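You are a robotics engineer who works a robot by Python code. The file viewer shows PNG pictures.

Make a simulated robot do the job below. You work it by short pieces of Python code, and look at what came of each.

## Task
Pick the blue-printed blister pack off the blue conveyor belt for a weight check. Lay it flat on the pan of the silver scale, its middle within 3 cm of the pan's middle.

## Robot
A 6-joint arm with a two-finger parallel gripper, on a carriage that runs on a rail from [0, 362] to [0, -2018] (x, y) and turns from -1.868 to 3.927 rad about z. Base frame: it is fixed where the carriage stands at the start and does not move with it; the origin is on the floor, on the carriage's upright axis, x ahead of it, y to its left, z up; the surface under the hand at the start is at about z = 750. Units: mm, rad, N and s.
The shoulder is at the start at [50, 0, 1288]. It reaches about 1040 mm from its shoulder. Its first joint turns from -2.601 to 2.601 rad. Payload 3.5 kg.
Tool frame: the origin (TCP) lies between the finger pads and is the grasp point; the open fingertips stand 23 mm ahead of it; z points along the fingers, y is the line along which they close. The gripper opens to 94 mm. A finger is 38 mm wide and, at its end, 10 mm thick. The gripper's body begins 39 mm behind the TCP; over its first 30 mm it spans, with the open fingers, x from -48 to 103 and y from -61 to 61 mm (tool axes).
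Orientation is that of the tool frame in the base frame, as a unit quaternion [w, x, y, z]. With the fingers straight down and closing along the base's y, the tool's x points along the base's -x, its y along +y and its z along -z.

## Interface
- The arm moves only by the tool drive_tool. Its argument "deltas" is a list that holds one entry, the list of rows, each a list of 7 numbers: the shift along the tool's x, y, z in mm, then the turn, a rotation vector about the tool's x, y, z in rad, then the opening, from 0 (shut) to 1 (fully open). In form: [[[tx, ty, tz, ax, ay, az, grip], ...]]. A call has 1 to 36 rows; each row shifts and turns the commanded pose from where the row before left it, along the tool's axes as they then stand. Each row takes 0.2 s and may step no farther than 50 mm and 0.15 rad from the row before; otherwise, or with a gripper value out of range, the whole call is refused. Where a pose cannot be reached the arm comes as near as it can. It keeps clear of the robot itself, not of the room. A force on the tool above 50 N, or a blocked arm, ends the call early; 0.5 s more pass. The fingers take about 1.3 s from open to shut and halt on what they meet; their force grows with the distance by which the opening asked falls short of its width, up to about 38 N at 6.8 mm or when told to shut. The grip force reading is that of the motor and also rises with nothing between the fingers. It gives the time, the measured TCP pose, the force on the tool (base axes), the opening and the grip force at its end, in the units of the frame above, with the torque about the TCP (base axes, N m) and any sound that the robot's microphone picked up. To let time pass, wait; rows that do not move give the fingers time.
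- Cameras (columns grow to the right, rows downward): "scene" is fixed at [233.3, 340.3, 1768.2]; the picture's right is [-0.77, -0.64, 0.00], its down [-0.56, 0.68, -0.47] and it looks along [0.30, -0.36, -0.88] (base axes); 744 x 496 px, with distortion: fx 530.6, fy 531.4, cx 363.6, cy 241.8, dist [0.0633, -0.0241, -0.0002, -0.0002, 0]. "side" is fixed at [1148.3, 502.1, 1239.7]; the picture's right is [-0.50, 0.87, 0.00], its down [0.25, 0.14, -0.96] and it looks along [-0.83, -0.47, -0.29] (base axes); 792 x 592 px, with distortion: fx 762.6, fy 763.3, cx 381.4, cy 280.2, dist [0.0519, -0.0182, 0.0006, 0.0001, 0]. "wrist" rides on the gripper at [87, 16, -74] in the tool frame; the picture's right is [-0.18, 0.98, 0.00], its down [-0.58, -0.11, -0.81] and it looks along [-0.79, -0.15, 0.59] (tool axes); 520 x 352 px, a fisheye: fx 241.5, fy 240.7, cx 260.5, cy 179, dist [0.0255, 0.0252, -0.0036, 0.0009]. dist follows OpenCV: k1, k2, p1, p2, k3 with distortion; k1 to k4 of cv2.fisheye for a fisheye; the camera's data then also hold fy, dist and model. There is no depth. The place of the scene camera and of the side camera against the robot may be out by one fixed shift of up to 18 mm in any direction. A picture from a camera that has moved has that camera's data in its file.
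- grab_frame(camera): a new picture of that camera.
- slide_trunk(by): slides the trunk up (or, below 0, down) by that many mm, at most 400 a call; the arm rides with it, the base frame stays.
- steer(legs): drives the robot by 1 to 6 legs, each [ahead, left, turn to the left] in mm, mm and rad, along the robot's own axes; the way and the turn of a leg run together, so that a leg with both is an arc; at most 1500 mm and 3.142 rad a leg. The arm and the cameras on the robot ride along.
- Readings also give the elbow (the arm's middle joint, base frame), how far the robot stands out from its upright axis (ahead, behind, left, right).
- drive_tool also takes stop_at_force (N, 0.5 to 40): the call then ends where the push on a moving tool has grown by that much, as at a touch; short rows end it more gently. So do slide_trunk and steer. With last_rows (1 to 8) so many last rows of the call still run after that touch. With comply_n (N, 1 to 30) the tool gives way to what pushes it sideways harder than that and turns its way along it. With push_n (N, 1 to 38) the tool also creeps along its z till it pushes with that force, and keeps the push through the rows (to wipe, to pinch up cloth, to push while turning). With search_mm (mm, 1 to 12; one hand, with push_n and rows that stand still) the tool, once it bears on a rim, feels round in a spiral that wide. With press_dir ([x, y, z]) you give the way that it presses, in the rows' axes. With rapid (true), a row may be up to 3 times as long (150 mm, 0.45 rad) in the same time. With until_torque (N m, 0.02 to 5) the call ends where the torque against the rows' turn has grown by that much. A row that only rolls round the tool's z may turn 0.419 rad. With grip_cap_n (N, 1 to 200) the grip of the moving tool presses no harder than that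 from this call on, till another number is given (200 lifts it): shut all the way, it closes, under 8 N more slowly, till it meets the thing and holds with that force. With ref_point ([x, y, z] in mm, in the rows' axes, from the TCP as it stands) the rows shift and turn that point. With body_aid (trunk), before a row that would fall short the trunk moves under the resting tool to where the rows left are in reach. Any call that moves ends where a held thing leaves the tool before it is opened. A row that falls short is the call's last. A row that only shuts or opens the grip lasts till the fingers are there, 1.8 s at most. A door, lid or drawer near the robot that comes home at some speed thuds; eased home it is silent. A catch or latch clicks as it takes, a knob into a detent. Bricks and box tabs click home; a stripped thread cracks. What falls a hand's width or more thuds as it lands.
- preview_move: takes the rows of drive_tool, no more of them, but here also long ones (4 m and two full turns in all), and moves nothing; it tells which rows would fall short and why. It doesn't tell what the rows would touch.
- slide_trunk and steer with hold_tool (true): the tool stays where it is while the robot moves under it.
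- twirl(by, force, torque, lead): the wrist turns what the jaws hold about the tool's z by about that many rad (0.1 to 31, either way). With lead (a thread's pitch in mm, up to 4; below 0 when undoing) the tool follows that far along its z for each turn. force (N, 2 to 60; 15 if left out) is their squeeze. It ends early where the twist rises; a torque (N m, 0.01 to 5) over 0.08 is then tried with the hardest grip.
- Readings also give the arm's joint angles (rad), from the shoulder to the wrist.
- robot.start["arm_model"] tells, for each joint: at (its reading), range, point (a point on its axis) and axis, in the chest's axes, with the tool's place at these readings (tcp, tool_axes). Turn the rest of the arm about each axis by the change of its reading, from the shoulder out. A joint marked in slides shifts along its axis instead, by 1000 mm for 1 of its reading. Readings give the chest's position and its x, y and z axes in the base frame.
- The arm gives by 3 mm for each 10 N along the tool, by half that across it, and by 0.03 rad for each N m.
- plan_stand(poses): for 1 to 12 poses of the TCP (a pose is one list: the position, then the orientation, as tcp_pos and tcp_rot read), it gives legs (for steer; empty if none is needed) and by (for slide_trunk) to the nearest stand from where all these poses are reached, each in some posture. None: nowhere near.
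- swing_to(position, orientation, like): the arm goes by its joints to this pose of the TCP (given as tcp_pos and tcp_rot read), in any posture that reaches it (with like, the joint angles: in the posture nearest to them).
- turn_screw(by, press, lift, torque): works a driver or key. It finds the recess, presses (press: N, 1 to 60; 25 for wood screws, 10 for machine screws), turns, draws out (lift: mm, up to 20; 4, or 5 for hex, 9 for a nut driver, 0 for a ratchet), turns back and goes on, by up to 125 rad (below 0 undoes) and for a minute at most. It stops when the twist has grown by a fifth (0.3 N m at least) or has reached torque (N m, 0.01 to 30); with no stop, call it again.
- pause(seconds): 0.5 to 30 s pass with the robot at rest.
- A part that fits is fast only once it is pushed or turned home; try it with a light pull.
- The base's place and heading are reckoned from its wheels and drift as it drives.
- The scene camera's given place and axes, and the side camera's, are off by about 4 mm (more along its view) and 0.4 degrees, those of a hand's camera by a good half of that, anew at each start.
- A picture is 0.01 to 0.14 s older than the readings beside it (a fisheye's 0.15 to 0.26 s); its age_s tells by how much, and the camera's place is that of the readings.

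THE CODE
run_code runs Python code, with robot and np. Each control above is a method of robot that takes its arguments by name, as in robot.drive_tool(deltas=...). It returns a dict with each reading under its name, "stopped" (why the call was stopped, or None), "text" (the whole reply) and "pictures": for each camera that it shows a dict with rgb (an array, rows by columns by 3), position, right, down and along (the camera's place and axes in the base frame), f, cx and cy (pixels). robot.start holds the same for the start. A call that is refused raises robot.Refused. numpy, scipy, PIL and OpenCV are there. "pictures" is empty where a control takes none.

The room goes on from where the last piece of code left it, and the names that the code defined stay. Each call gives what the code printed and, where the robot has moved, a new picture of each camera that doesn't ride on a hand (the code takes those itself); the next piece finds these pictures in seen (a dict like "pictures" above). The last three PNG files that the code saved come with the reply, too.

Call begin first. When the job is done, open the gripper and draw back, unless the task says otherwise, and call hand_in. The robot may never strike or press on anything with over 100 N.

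Request:
begin()

```text
The code runs in /workdir/runs/start0.
clock: 0.0
tcp_pos: [303.6, 395.2, 1115.3]
tcp_rot: [0.0, 0.0, 1.0, 0.0]
ft_force: [-0.2, 0.7, -0.4]
moment: [0.01, -0.01, -0.04]
width: 94.0
finger_force: 0.1
joint angles: [-1.0, 0.0, 0.035, 0.035, 0.0, -1.571, 1.0]
elbow: [248.5, 313.2, 1289.6]
trunk travel left (down, up): [-813.0, 157.0]
robot x, y, heading: [5.1, -0.2, -0.002]
stands out: [355.0, 219.0, 572.0, 2228.0]
chest position: [0.0, -1.2, 1286.8]
chest axes: [[1.0, 0.0, 0.0], [0.0, 1.0, 0.0], [0.0, 0.0, 1.0]]
at 0 s; pictures: scene, side
```

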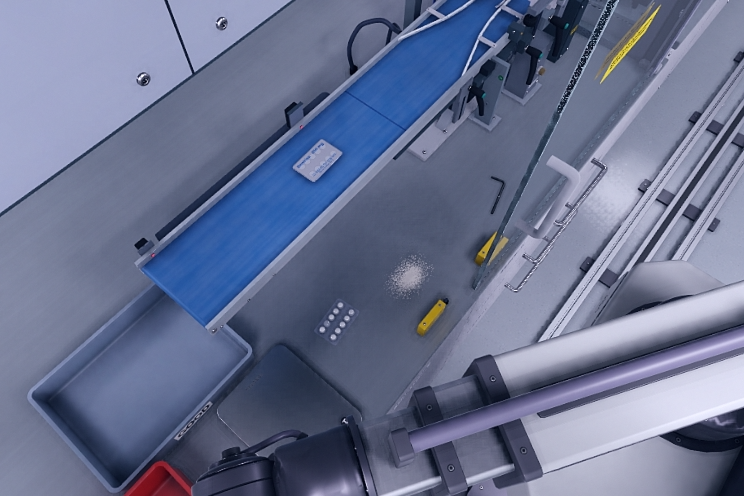

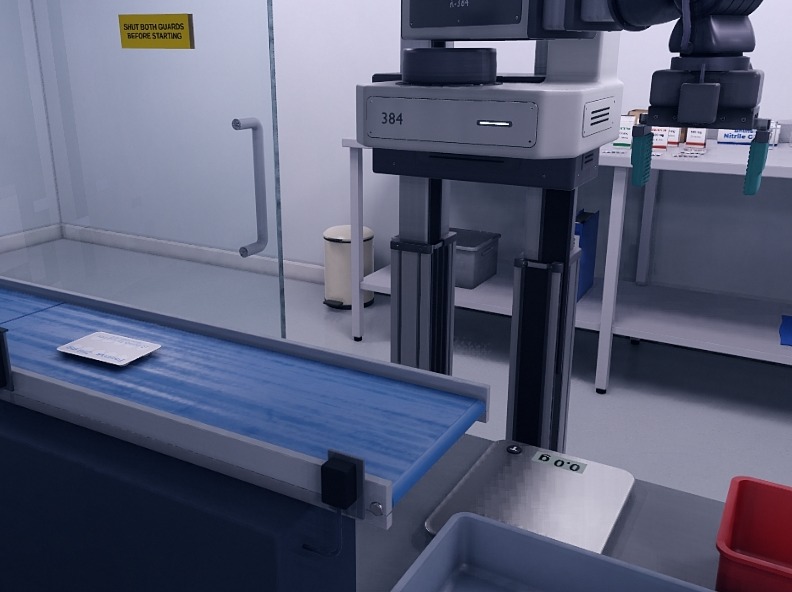

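```python
import cv2, json
from PIL import Image
s=robot.start
for k,v in s.items():
    if k not in('pictures','text'): print(k,v)
for k,p in s['pictures'].items():
    print(k,{a:b for a,b in p.items() if a!='rgb'})
    Image.fromarray(p['rgb']).resize((p['rgb'].shape[1]*2,p['rgb'].shape[0]*2),Image.LANCZOS).save(f'{k}0.png')
```

```text
stopped None
clock 0.0
tcp_pos [303.6, 395.2, 1115.3]
tcp_rot [0.0, 0.0, 1.0, 0.0]
ft_force [-0.2, 0.7, -0.4]
moment [0.01, -0.01, -0.04]
width 94.0
finger_force 0.1
joint angles [-1.0, 0.0, 0.035, 0.035, 0.0, -1.571, 1.0]
elbow [248.5, 313.2, 1289.6]
trunk travel left (down, up) [-813.0, 157.0]
robot x, y, heading [5.1, -0.2, -0.002]
stands out [355.0, 219.0, 572.0, 2228.0]
chest position [0.0, -1.2, 1286.8]
chest axes [[1.0, 0.0, 0.0], [0.0, 1.0, 0.0], [0.0, 0.0, 1.0]]
arm_model {'at': [-1.00007, 0.0, 0.03491, 0.03491, 0.00035, -1.5701, 0.99938], 'range': [[-2.56563, 2.56563], [0.0, 0.0], [0.0, 0.24435], [0.0, 0.24435], [-2.86234, 2.86234], [-2.00713, 2.00713], [-3.00197, 3.00197]], 'point': [[50.0, 0.0, -110.0], [50.0, 0.0, 0.0], [220.1, 265.0, 0.0], [249.8, 311.1, 0.0], [249.8, 311.1, 0.0], [303.8, 395.3, 0.0], [303.8, 395.3, -65.0]], 'axis': [[0.0, 0.0, -1.0], [0.0, 0.0, 0.0], [0.5402, 0.8415, 0.0], [0.5402, 0.8415, 0.0], [0.5402, 0.8415, 0.0], [0.8415, -0.5402, -0.0003], [0.0001, 0.0008, -1.0]], 'slides': [False, False, True, True, False, False, False], 'tcp': [303.8, 395.4, -172.0], 'tool_axes': [[-1.0, -0.0007, -0.0001], [-0.0007, 1.0, 0.0008], [0.0001, 0.0008, -1.0]]}
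scene {'position': array([ 233.3,  340.3, 1768.2]), 'right': array([-0.7675, -0.6411,  0.    ]), 'down': array([-0.5646,  0.676 , -0.4736]), 'along': array([ 0.3036, -0.3634, -0.8808]), 'f': 530.6, 'cx': 363.6, 'cy': 241.8, 'fy': 531.4, 'dist': array([ 0.0633, -0.0241, -0.0002, -0.0002,  0.    ]), 'model': 'radial', 'age_s': 0.111}
wrist {'position': array([ 219. ,  412. , 1189.8]), 'right': array([ 1.835e-01,  9.830e-01, -6.000e-04]), 'down': array([ 0.5807, -0.1079,  0.8069]), 'along': array([ 0.7932, -0.1484, -0.5906]), 'f': 241.5, 'cx': 260.5, 'cy': 179.0, 'fy': 240.7, 'dist': array([ 0.0255,  0.0252, -0.0036,  0.0009]), 'model': 'fisheye', 'age_s': 0.201}
side {'position': array([1148.3,  502.1, 1239.7]), 'right': array([-0.4958,  0.8685,  0.    ]), 'down': array([ 0.2523,  0.144 , -0.9569]), 'along': array([-0.831 , -0.4744, -0.2905]), 'f': 762.6, 'cx': 381.4, 'cy': 280.2, 'fy': 763.3, 'dist': array([ 0.0519, -0.0182,  0.0006,  0.0001,  0.    ]), 'model': 'radial', 'age_s': 0.107}
at 0 s; pictures: scene0.png, wrist0.png, side0.png
```

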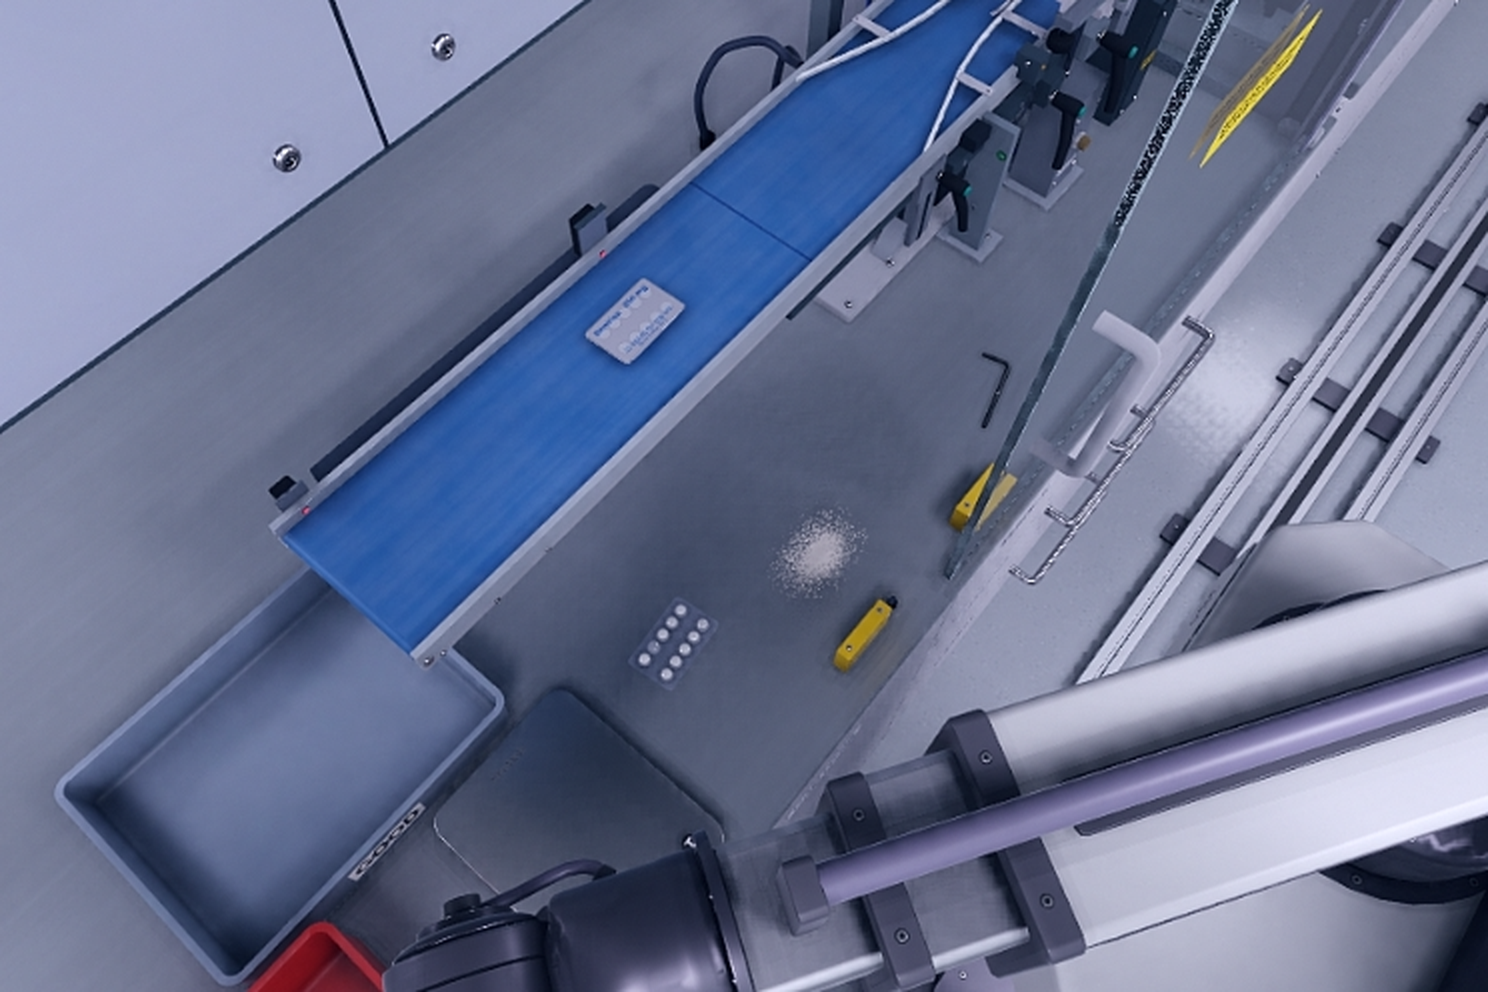

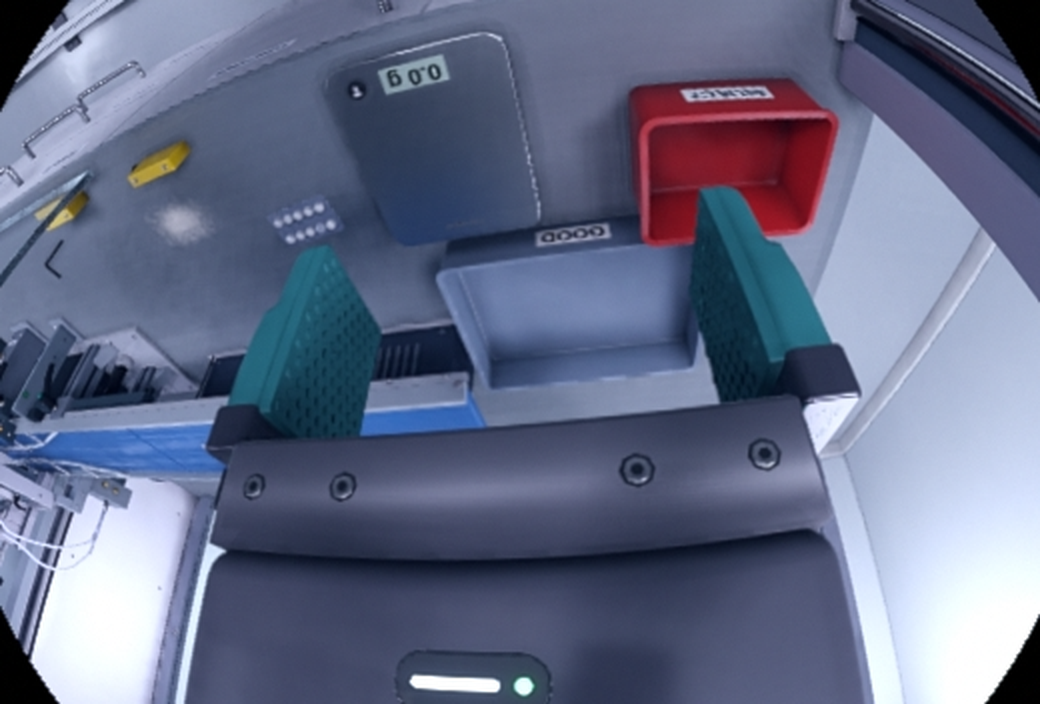

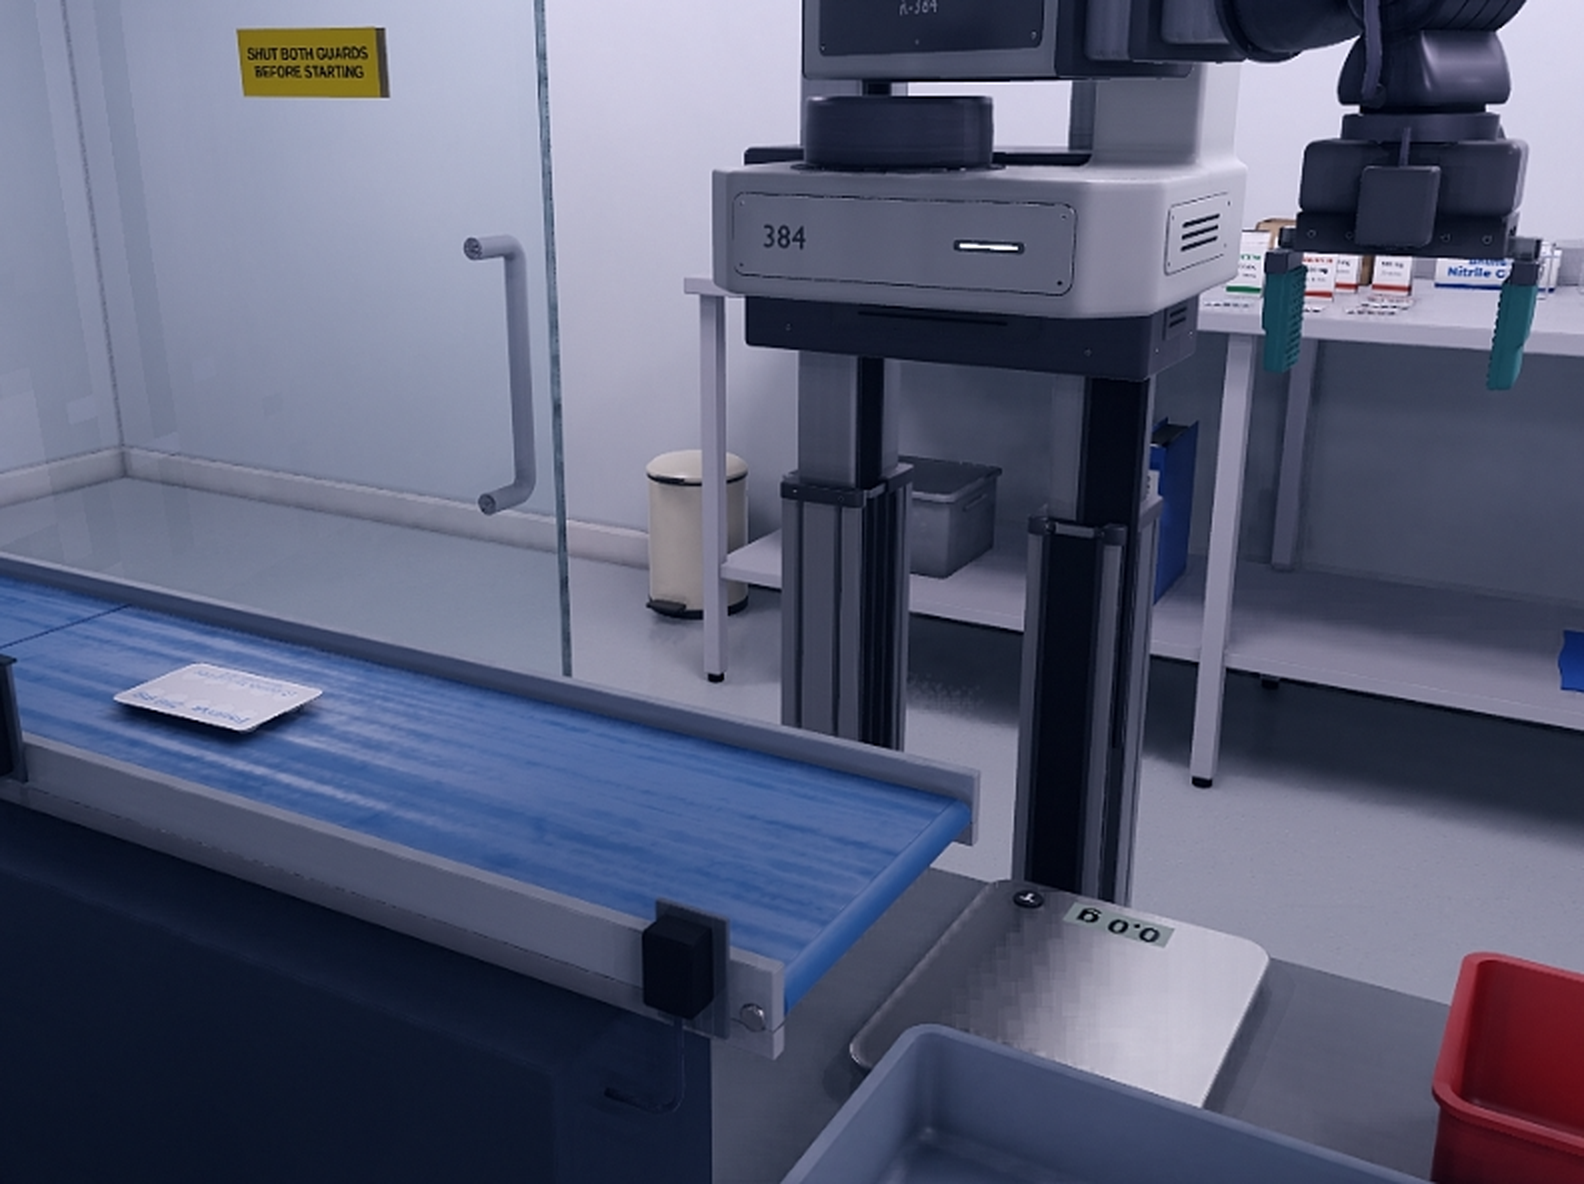

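```python
from scipy.spatial.transform import Rotation as Rot
def K_(p): return np.array([[p['f'],0,p['cx']],[0,p.get('fy',p['f']),p['cy']],[0,0,1.]])
def Rc(p): return np.array([p['right'],p['down'],p['along']],float).T
def ray(p,uv):
    uv=np.array(uv,float).reshape(-1,1,2)
    if p.get('model')=='fisheye': n=cv2.fisheye.undistortPoints(uv,K_(p),np.array(p['dist'],float))
    else: n=cv2.undistortPoints(uv,K_(p),np.array(p['dist'],float))
    n=n.reshape(-1,2); d=np.c_[n,np.ones(len(n))]@Rc(p).T
    return (d/np.linalg.norm(d,axis=1)[:,None]).squeeze()
def proj(p,X):
    X=np.array(X,float).reshape(-1,3); c=(X-p['position'])@Rc(p)
    if p.get('model')=='fisheye': uv,_=cv2.fisheye.projectPoints(c.reshape(-1,1,3),np.zeros(3),np.zeros(3),K_(p),np.array(p['dist'],float))
    else: uv,_=cv2.projectPoints(c,np.zeros(3),np.zeros(3),K_(p),np.array(p['dist'],float))
    return uv.reshape(-1,2).squeeze()
def onz(p,uv,z):
    d=ray(p,uv).reshape(-1,3); t=(z-p['position'][2])/d[:,2]
    return (p['position']+d*t[:,None]).squeeze()
def tri(*a):
    A=np.zeros((3,3));b=np.zeros(3);L=[]
    for p,uv in a:
        d=ray(p,uv);M=np.eye(3)-np.outer(d,d);A+=M;b+=M@p['position'];L.append((M,p['position']))
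    X=np.linalg.solve(A,b)
    return X.round(1),[round(float(np.linalg.norm(M@(X-o))),1) for M,o in L]
def crop(p,box,sc,name,gain=1.0):
    im=np.clip(p['rgb'].astype(float)*gain,0,255).astype(np.uint8)
    Image.fromarray(im).crop(box).resize(((box[2]-box[0])*sc,(box[3]-box[1])*sc),Image.BICUBIC).save(name)
S0=s['pictures']['scene'];D0=s['pictures']['side'];W0=s['pictures']['wrist']
h=lambda u,v:((u-0.5)/2,(v-0.5)/2)
# pack corners
for a,b in [((644,277),(110,699)),((688,306),(195,661)),((628,367),(327,691)),((583,337),(246,733))]:
    print('pack',tri((S0,h(*a)),(D0,h(*b))))
print('seam near',tri((S0,h(811,260)),(D0,h(132,604))))
print('belt end far',tri((S0,h(282,538)),(D0,h(786,985))))
print('belt end near',tri((S0,h(412,653)),(D0,h(970,805))))
print('button',tri((S0,h(690,842)),(D0,h(1028,899)),(W0,h(357,91))))
print('disp',tri((D0,h(1118,925)),(W0,h(414,75))))
crop(S0,(280,125,360,195),12,'a.png')
crop(D0,(40,315,180,385),8,'b.png')
```

```text
pack (array([ 711.9, -108.1,  966.3]), [3.4, 3.4])
pack (array([ 658.5, -110.4,  966.6]), [1.8, 1.8])
pack (array([655.5, -23.3, 966.3]), [1.9, 1.9])
pack (array([709.1, -20.5, 965.8]), [3.0, 3.0])
seam near (array([ 603.7, -228.4,  962.8]), [3.8, 3.8])
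belt end far (array([762.1, 286.9, 960.9]), [3.1, 3.1])
belt end near (array([605.4, 286.9, 959.5]), [3.7, 3.7])
button (array([359.2, 233.9, 777.1]), [9.7, 2.6, 9.4])
disp (array([351.3, 289.4, 773.5]), [2.9, 2.9])
at 0 s; pictures: a.png, b.png
```

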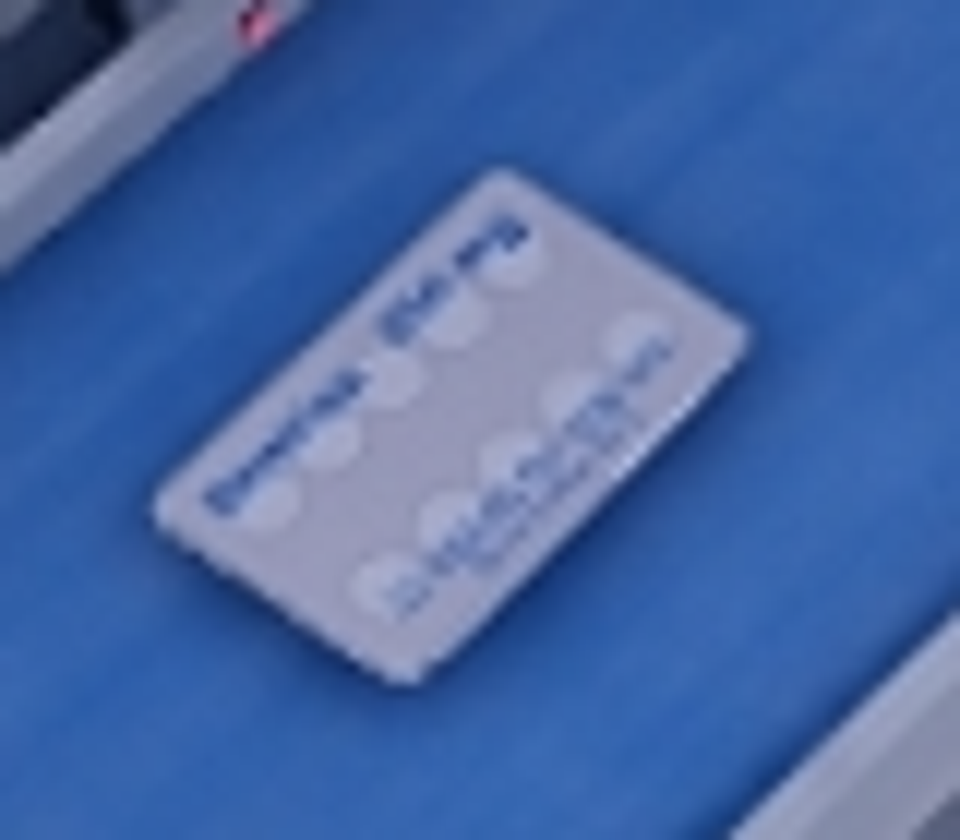

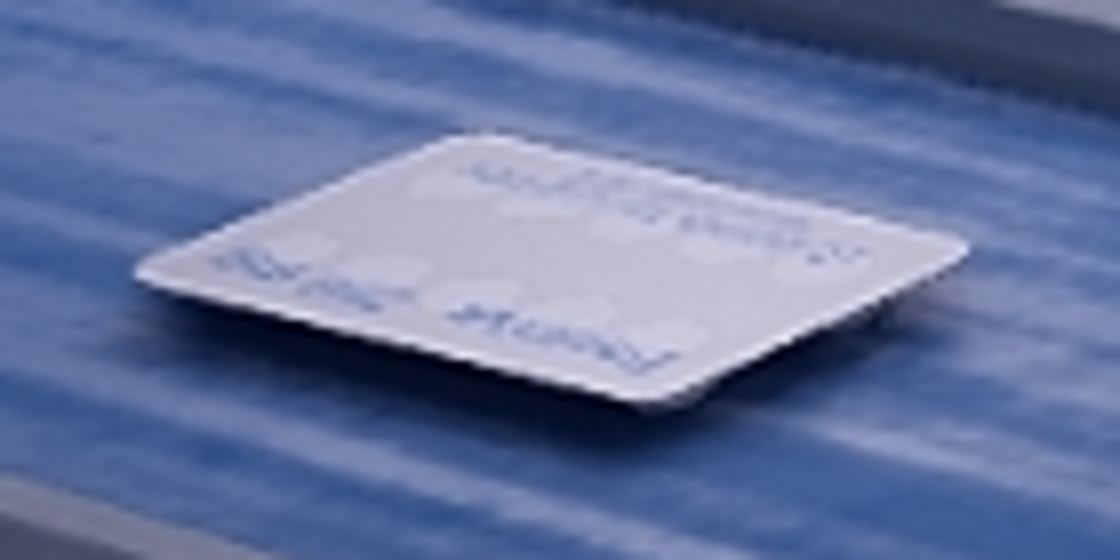

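```python
r=robot.pause(seconds=0.5)
print(r['text'])
g=robot.grab_frame(camera='scene'); print(g['text'])
S1=g['pictures']['scene']
crop(S1,(280,125,360,195),12,'a.png')
```

```text
clock: 0.5
tcp_pos: [303.6, 395.2, 1115.3]
tcp_rot: [0.0, 0.0, 1.0, 0.0]
ft_force: [-0.5, -0.4, -0.7]
mean force: [-0.45, 0.07, 0.21]
moment: [-0.04, -0.02, 0.03]
width: 94.0
finger_force: 0.1
joint angles: [-1.0, 0.0, 0.035, 0.035, 0.0, -1.571, 1.0]
elbow: [248.5, 313.2, 1289.6]
trunk travel left (down, up): [-813.0, 157.0]
robot x, y, heading: [5.1, -0.2, -0.002]
stands out: [355.0, 218.0, 572.0, 2228.0]
chest position: [0.0, -1.2, 1286.8]
chest axes: [[1.0, 0.0, 0.0], [0.0, 1.0, 0.0], [0.0, 0.0, 1.0]]
taken
at 1 s; pictures: scene, side, a.png
```

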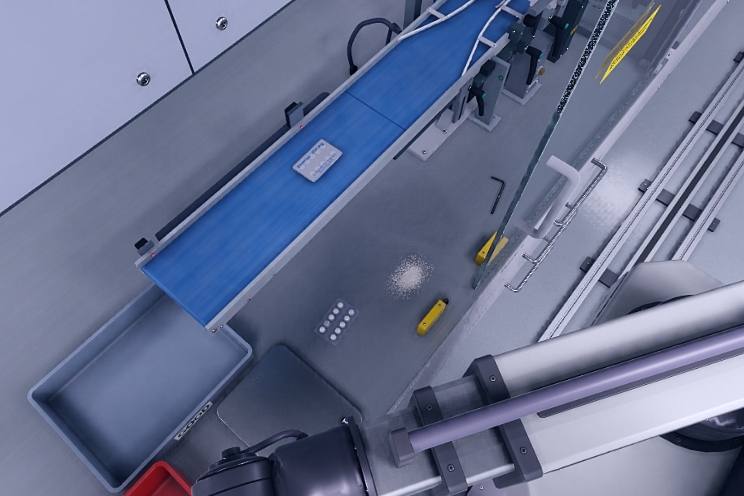

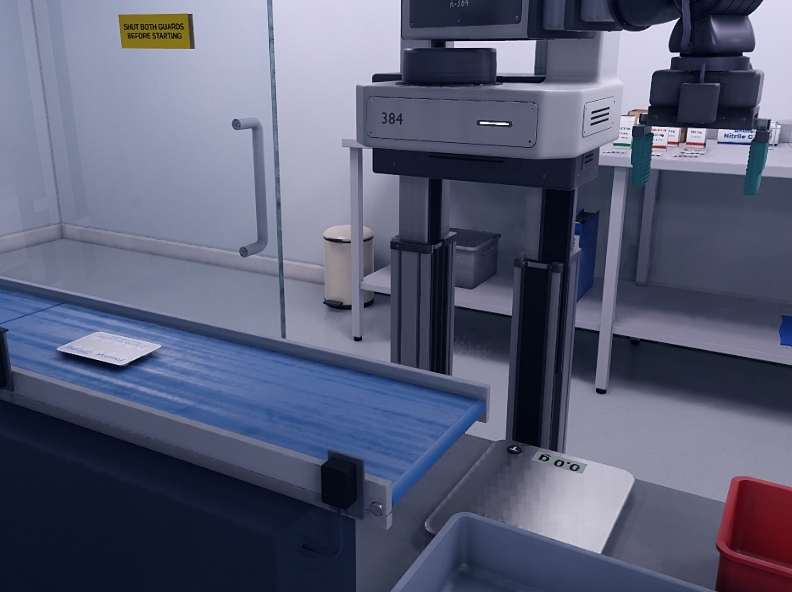

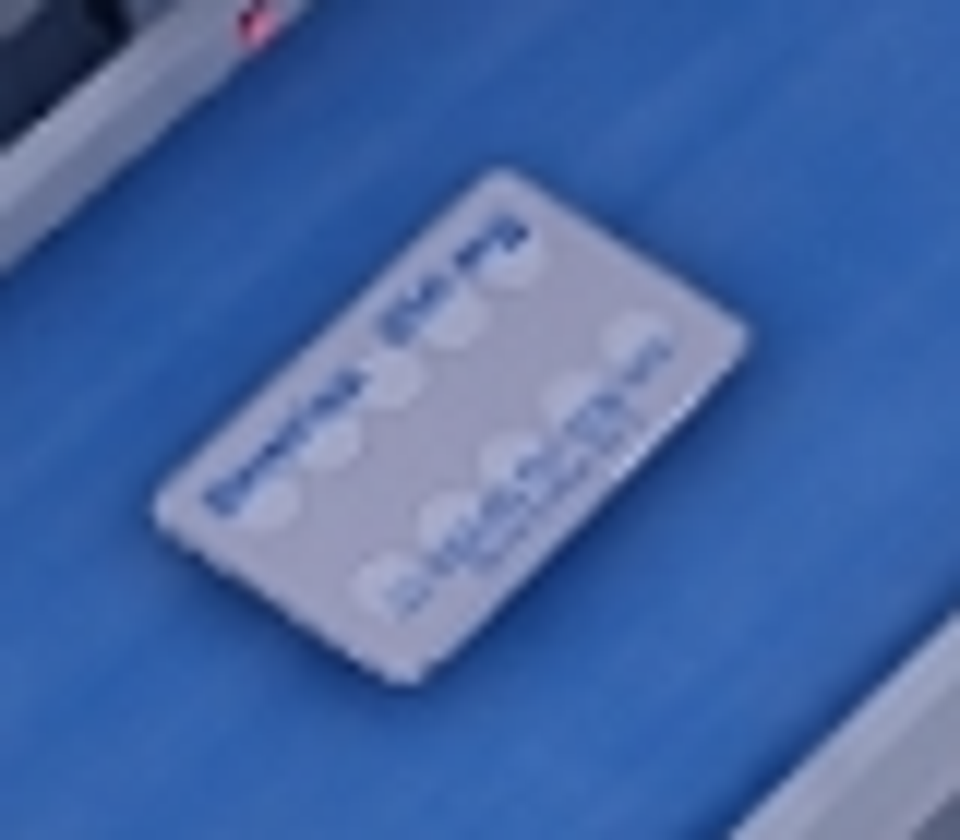

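```python
def vline(a,b):
    # vertical line from 2 cams
    A=[];B=[]
    for p,uv in a+b:
        d=ray(p,uv);n=np.array([-d[1],d[0]]);n/=np.linalg.norm(n);A.append(n);B.append(n@p['position'][:2])
    x=np.linalg.lstsq(np.array(A),np.array(B),rcond=None)[0];return x,np.array(A)@x-B
print('glass edge',vline([(S0,h(1228,0)),(S0,h(950,577))],[(D0,h(540,0)),(D0,h(567,675))]))
print('glass bottom',onz(S0,h(950,577),760))
print('handle top',tri((S0,h(1103,322)),(D0,h(473,248))))
print('handle bot',tri((S0,h(1040,450)),(D0,h(487,503))))
print('sign',tri((S0,h(1202,167)),(D0,h(378,97))))
for z in (765,775):
  print(z,'scale wrist',onz(W0,[h(325,72),h(502,30),h(542,225),h(400,248)],z).round())
  print('scale scene',onz(S0,[h(562,683),h(430,828),h(730,835)],z).round())
  print('scale side',onz(D0,[h(995,876),h(1280,950),h(840,1060)],z).round())
print('grey bin corner',tri((S0,h(503,700)),(D0,h(915,1026))), tri((W0,h(438,272)),(D0,h(915,1026))))
print('red bin corner',tri((S0,h(322,923)),(W0,h(645,243))),tri((W0,h(642,118)),(D0,h(1470,955))))
print('rail end near top',tri((S0,h(418,660)),(D0,h(976,770))),'far',tri((S0,h(272,528)),(D0,h(778,965))))
print('sensor',tri((S0,h(604,206)),(D0,h(12,658))))
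```

```text
glass edge (array([ 331.94160075, -124.97132038]), array([ 1.20657581, -1.20339758,  0.34276737, -0.34964686]))
glass bottom [ 336.18877909 -139.02354878  760.        ]
handle top (array([ 326.2, -195. , 1140.7]), [0.1, 0.1])
handle bot (array([ 324.3, -195.5,  960.2]), [1.2, 1.2])
sign (array([ 328.7, -266.6, 1236.8]), [1.7, 1.7])
765 scale wrist [[327. 212. 765.]
 [330. 374. 765.]
 [549. 373. 765.]
 [549. 206. 765.]]
scale scene [[562. 198. 765.]
 [560. 370. 765.]
 [346. 202. 765.]]
scale side [[316. 197. 765.]
 [315. 371. 765.]
 [538. 199. 765.]]
775 scale wrist [[324. 217. 775.]
 [328. 375. 775.]
 [541. 374. 775.]
 [541. 211. 775.]]
scale scene [[559. 199. 775.]
 [556. 370. 775.]
 [345. 203. 775.]]
scale side [[334. 203. 775.]
 [333. 374. 775.]
 [550. 205. 775.]]
grey bin corner (array([572.4, 253.2, 823.7]), [1.7, 1.7]) (array([556.9, 252.4, 810.9]), [4.4, 4.4])
red bin corner (array([559.6, 478.7, 802.8]), [1.6, 1.6]) (array([397.6, 472.8, 836.3]), [1.4, 1.4])
rail end near top (array([593.6, 286.5, 969.8]), [1.6, 1.6]) far (array([768.3, 287.2, 971.8]), [3.2, 3.2])
sensor (array([ 761.9, -113.1, 1008.7]), [13.0, 13.0])
at 1 s; pictures: none, as the robot has not moved
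```

```python
cur=r
def RofQ(q): return Rot.from_quat([q[1],q[2],q[3],q[0]])
def Rdown(yaw):  # yaw: heading of tool x in base
    x=np.array([np.cos(yaw),np.sin(yaw),0]);z=np.array([0,0,-1.]);return Rot.from_matrix(np.c_[x,np.cross(z,x),z])
def rows_to(pos,R,grip,step=25,astep=0.1,p0=None,R0=None):
    p0=np.array(cur['tcp_pos'],float) if p0 is None else np.array(p0,float)
    R0=RofQ(cur['tcp_rot']) if R0 is None else R0
    pos=np.array(pos,float);rv=(R0.inv()*R).as_rotvec()
    n=int(max(1,np.ceil(np.linalg.norm(pos-p0)/step),np.ceil(np.linalg.norm(rv)/astep)))
    rows=[];Rk=R0
    for i in range(n):
        rows.append([*map(float,Rk.inv().apply((pos-p0)/n)),*map(float,rv/n),float(grip)]);Rk=Rk*Rot.from_rotvec(rv/n)
    return rows
def show(r):
    print({k:r.get(k) for k in('stopped','clock','tcp_pos','tcp_rot','ft_force','mean force','moment','width','finger_force','joint angles','robot x, y, heading') if k in r})
def go(pos,R,grip,step=25,astep=0.1,**kw):
    global cur
    cur=robot.drive_tool(deltas=[rows_to(pos,R,grip,step,astep)],**kw);show(cur);return cur
def wrist(name=None,sc=2):
    p=robot.grab_frame(camera='wrist')['pictures']['wrist']
    if name: crop(p,(0,0,520,352),sc,name)
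    return p
RG=Rdown(np.pi/2)
rows=rows_to([470,270,1115],RG,1)
print(robot.preview_move(deltas=[rows])['text'])
go([470,270,1115],RG,1)
print(cur['text'])
robot.pause(seconds=0.5)
W1=wrist('w1.png')
```

```text
every row is in reach
{'stopped': None, 'clock': 4.3, 'tcp_pos': [469.3, 271.6, 1117.0], 'tcp_rot': [-0.001, 0.708, 0.706, 0.002], 'ft_force': [0.1, 0.4, -0.4], 'moment': [0.0, 0.01, -0.02], 'width': 94.0, 'finger_force': 0.1, 'joint angles': [-0.571, 0.0, 0.051, 0.051, 0.003, -1.569, 2.145], 'robot x, y, heading': [5.1, -0.2, -0.002]}
clock: 4.3
tcp_pos: [469.3, 271.6, 1117.0]
tcp_rot: [-0.001, 0.708, 0.706, 0.002]
ft_force: [0.1, 0.4, -0.4]
moment: [0.0, 0.01, -0.02]
width: 94.0
finger_force: 0.1
joint angles: [-0.571, 0.0, 0.051, 0.051, 0.003, -1.569, 2.145]
elbow: [385.2, 215.8, 1285.7]
joints allow a turn about the tool's z of: [0.873, -5.061]
trunk travel left (down, up): [-813.0, 157.0]
robot x, y, heading: [5.1, -0.2, -0.002]
stands out: [531.0, 219.0, 572.0, 2228.0]
chest position: [-0.1, -1.2, 1286.8]
chest axes: [[1.0, 0.0, 0.0001], [0.0, 1.0, 0.0], [-0.0001, 0.0, 1.0]]
at 5 s; pictures: scene, side, w1.png
```

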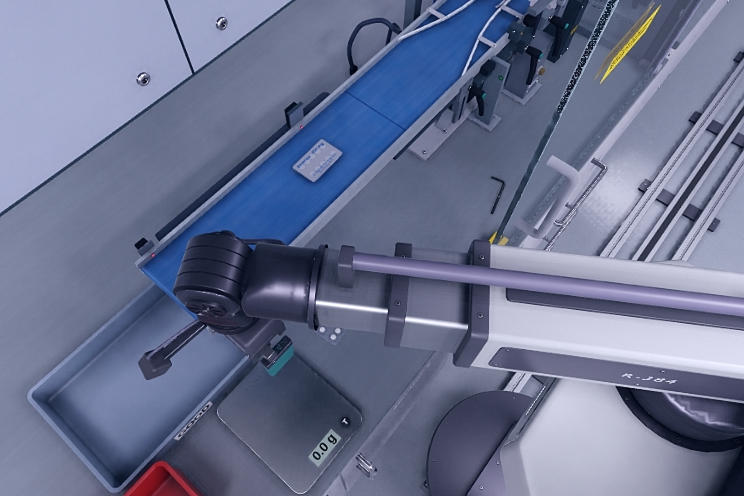

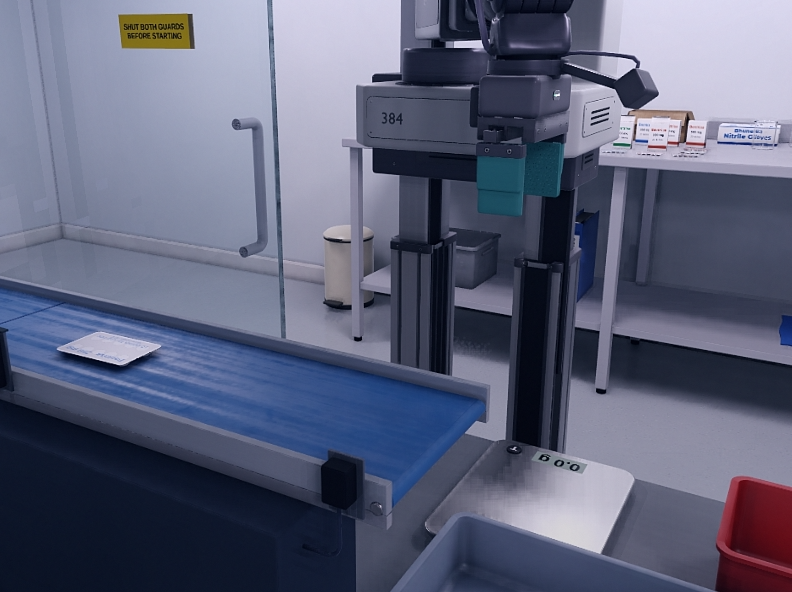

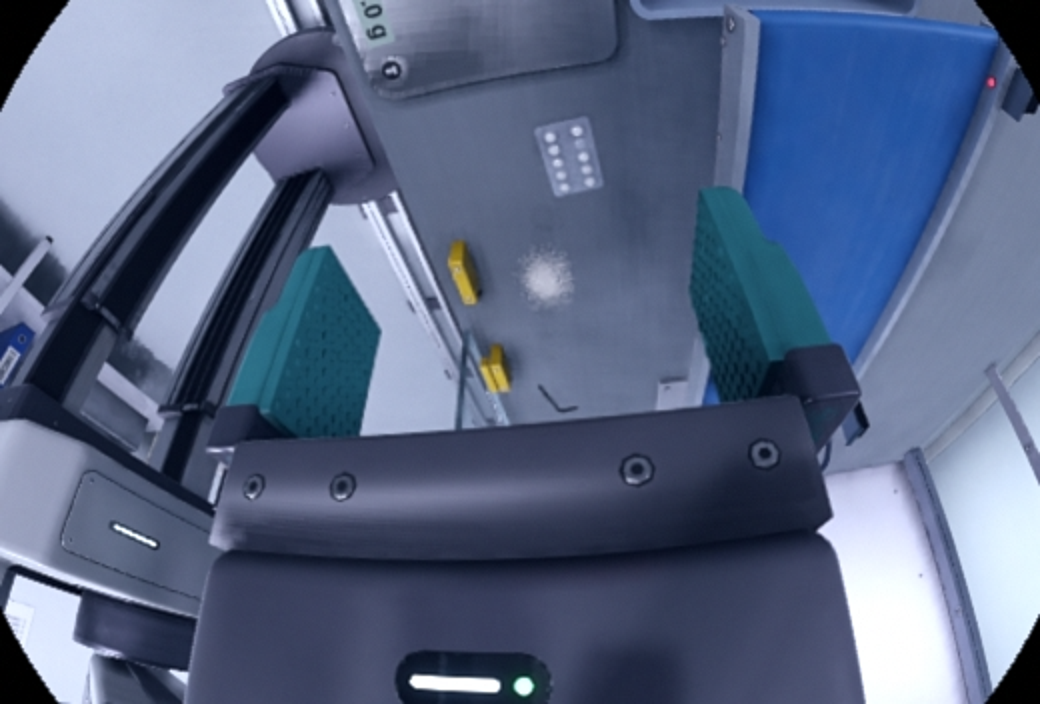

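```python
S2=seen['scene'];D2=seen['side']
crop(S2,(205,335,375,496),6,'a.png',1.3)
crop(D2,(410,425,650,570),5,'b.png',1.3)
cur=robot.steer(legs=[[0,100,0]],hold_tool=True);print(cur['text'])
```

```text
clock: 7.5
tcp_pos: [469.8, 270.3, 1115.9]
tcp_rot: [-0.002, 0.709, 0.705, 0.001]
ft_force: [0.3, 0.0, -0.4]
moment: [0.01, 0.02, 0.02]
width: 94.0
finger_force: 0.0
joint angles: [-0.386, 0.0, 0.026, 0.026, 0.003, -1.569, 1.958]
elbow: [377.2, 232.7, 1289.5]
trunk travel left (down, up): [-813.0, 157.0]
robot x, y, heading: [1.9, 101.9, -0.005]
stands out: [531.0, 219.0, 472.0, 2329.0]
chest position: [0.9, 99.9, 1288.1]
chest axes: [[1.0, -0.0033, 0.0], [0.0033, 1.0, 0.0002], [0.0, -0.0002, 1.0]]
at 7 s; pictures: scene, side, a.png, b.png
```

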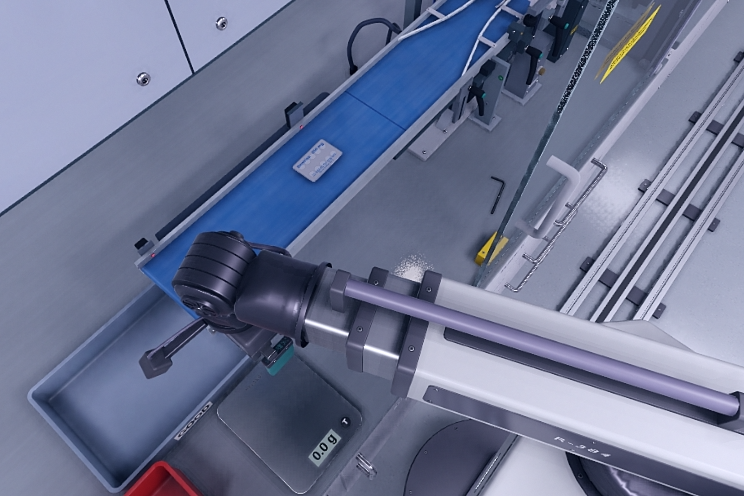

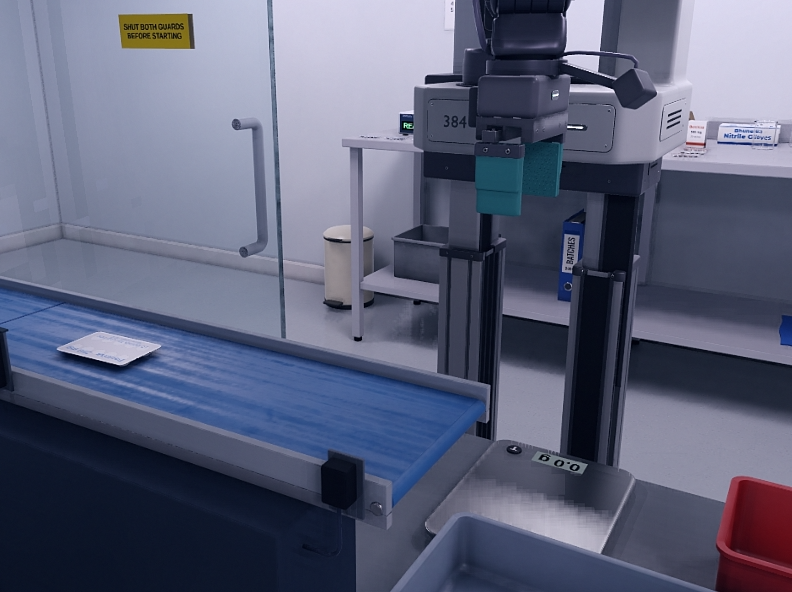

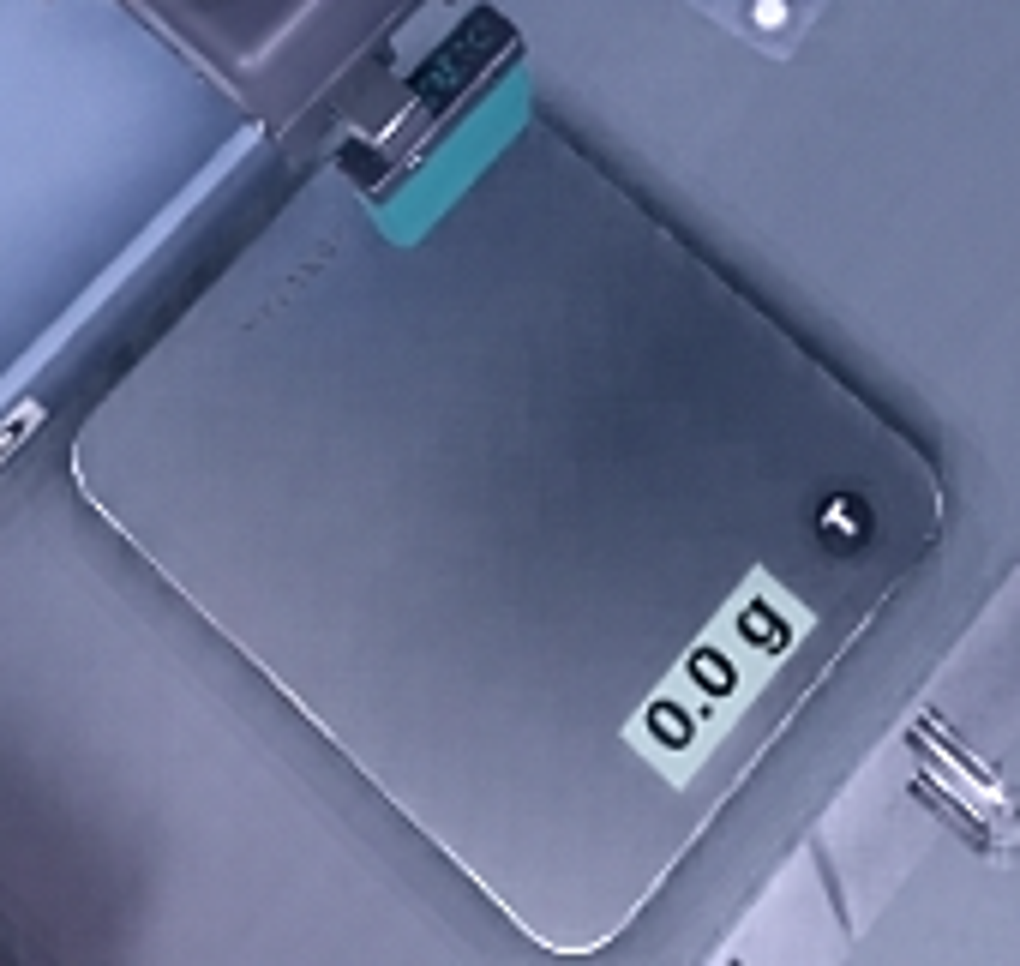

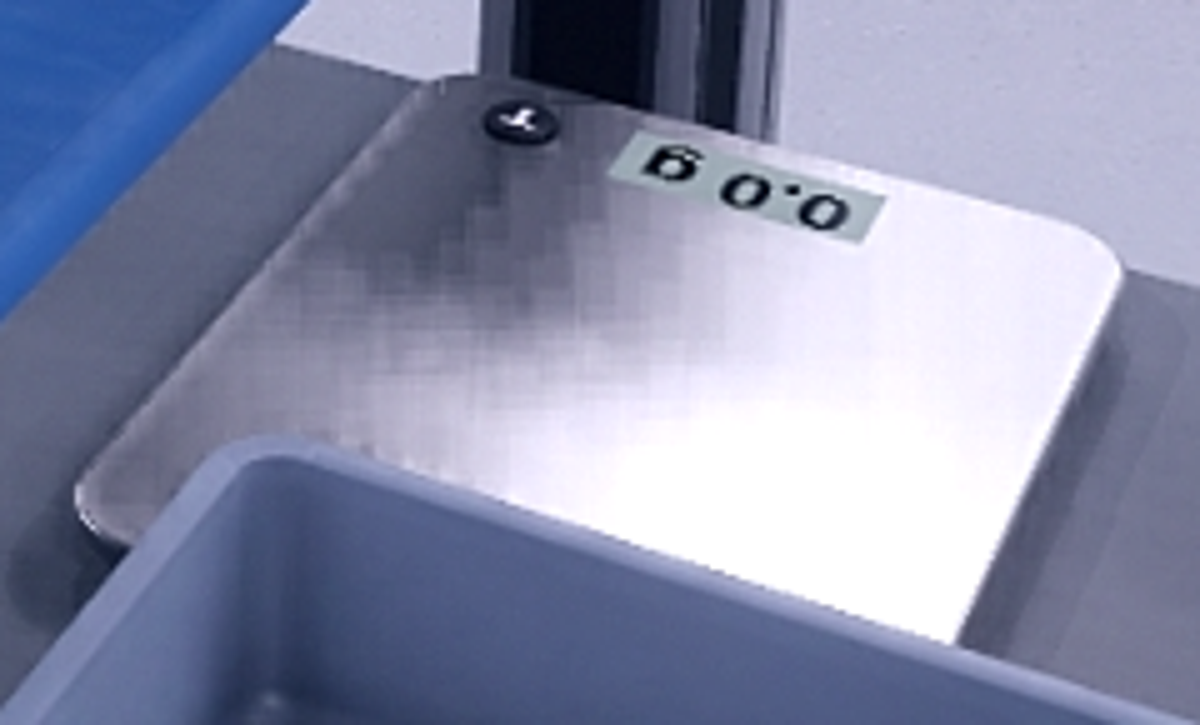

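```python
go([678,40,1100],RG,1)
cur=robot.pause(seconds=0.5);show(cur)
W2=wrist('w2.png')
go([678,-20,1060],RG,1,step=15)
cur=robot.pause(seconds=0.5);show(cur)
W3=wrist('w3.png')
```

```text
{'stopped': None, 'clock': 8.3, 'tcp_pos': [502.4, 234.3, 1116.2], 'tcp_rot': [-0.003, 0.709, 0.705, 0.001], 'ft_force': [-0.4, 0.4, 0.0], 'moment': [-0.01, -0.01, -0.04], 'width': 94.0, 'finger_force': 0.0, 'joint angles': [-0.29, 0.0, 0.037, 0.037, 0.005, -1.571, 1.862], 'robot x, y, heading': [1.9, 102.0, -0.005]}
{'stopped': None, 'clock': 8.8, 'tcp_pos': [502.1, 234.4, 1116.2], 'tcp_rot': [-0.002, 0.709, 0.705, 0.001], 'ft_force': [0.0, 0.6, 0.2], 'mean force': [-0.09, -0.43, -0.01], 'moment': [0.0, -0.03, -0.01], 'width': 94.0, 'finger_force': 0.1, 'joint angles': [-0.29, 0.0, 0.035, 0.035, 0.003, -1.569, 1.864], 'robot x, y, heading': [1.9, 102.1, -0.005]}
{'stopped': None, 'clock': 9.4, 'tcp_pos': [510.5, 222.3, 1116.1], 'tcp_rot': [-0.002, 0.709, 0.705, 0.001], 'ft_force': [0.0, 0.0, 0.0], 'moment': [-0.02, 0.04, 0.02], 'width': 94.0, 'finger_force': 0.1, 'joint angles': [-0.258, 0.0, 0.038, 0.038, 0.003, -1.571, 1.831], 'robot x, y, heading': [1.9, 102.1, -0.005]}
{'stopped': None, 'clock': 9.9, 'tcp_pos': [510.7, 222.2, 1116.0], 'tcp_rot': [-0.002, 0.709, 0.705, 0.001], 'ft_force': [-0.3, 0.7, 1.0], 'mean force': [-0.21, 0.06, 0.32], 'moment': [0.03, 0.0, 0.01], 'width': 94.0, 'finger_force': 0.1, 'joint angles': [-0.258, 0.0, 0.038, 0.038, 0.003, -1.569, 1.833], 'robot x, y, heading': [1.9, 102.1, -0.005]}
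at 10 s; pictures: scene, side, w2.png, w3.png
```

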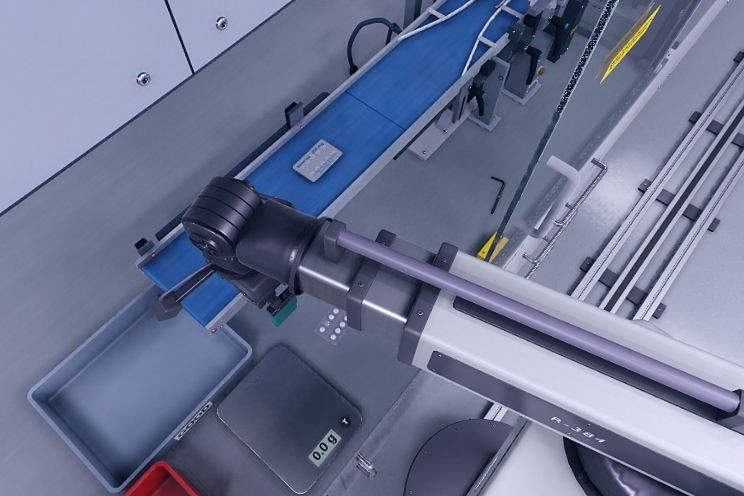

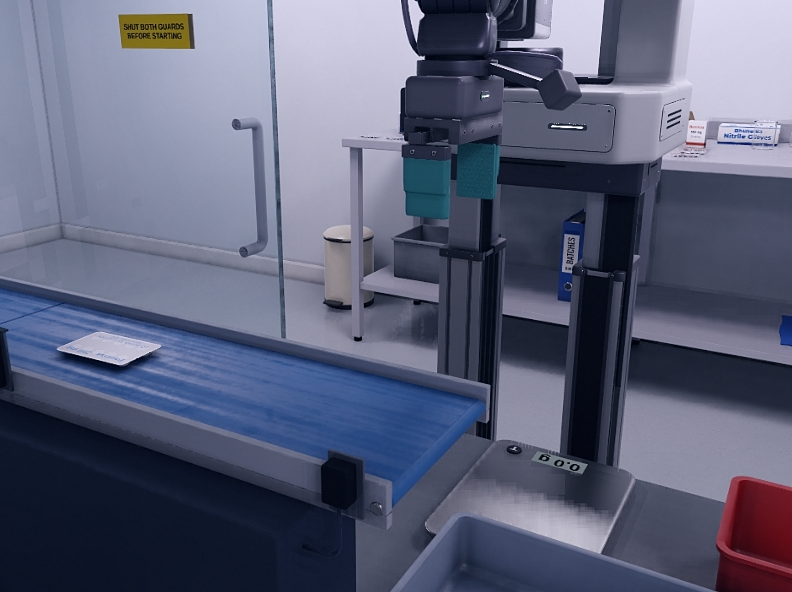

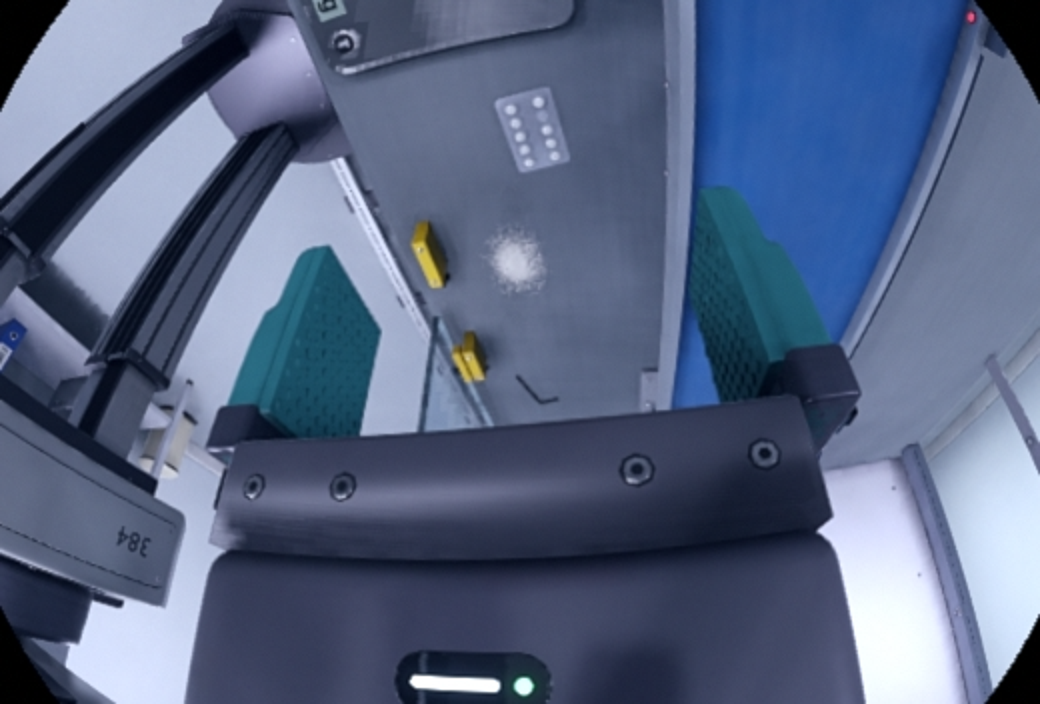

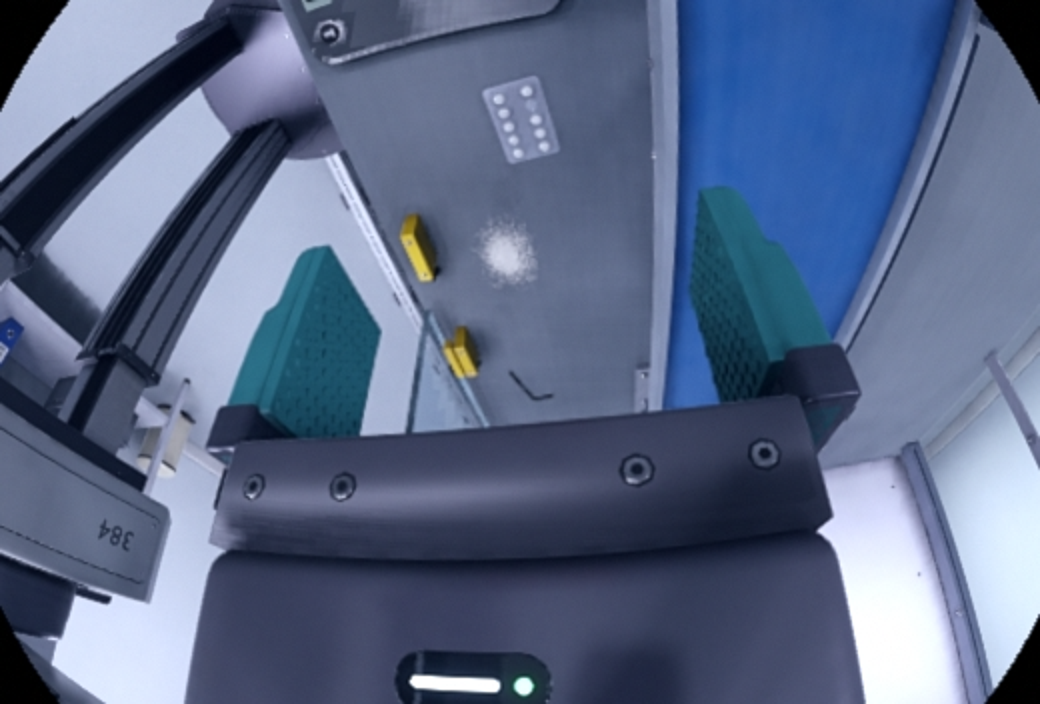

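```python
print(robot.preview_move(deltas=[rows_to([678,40,1100],RG,1)])['text'])
print('---')
print(robot.preview_move(deltas=[rows_to([678,40,cur['tcp_pos'][2]],RG,1)])['text'])
print('---')
print(robot.preview_move(deltas=[[[0,0,2,0,0,0,1]]*10])['text'])
```

```text
would fall short: row 2, 4, 6, 8, 10 (row 2: the arm can't take that pose from this posture; short by 12.0 mm and 0.0 rad; no clear posture reaches the last pose from here; with body_aid the robot looks for a place from which the rows are in reach)
---
every row is in reach
---
would fall short: row 2, 4, 6, 8, 10 (row 2: the arm can't take that pose from this posture; short by 4.0 mm and 0.0 rad; no clear posture reaches the last pose from here; with body_aid the robot looks for a place from which the rows are in reach)
at 10 s; pictures: scene, side
```

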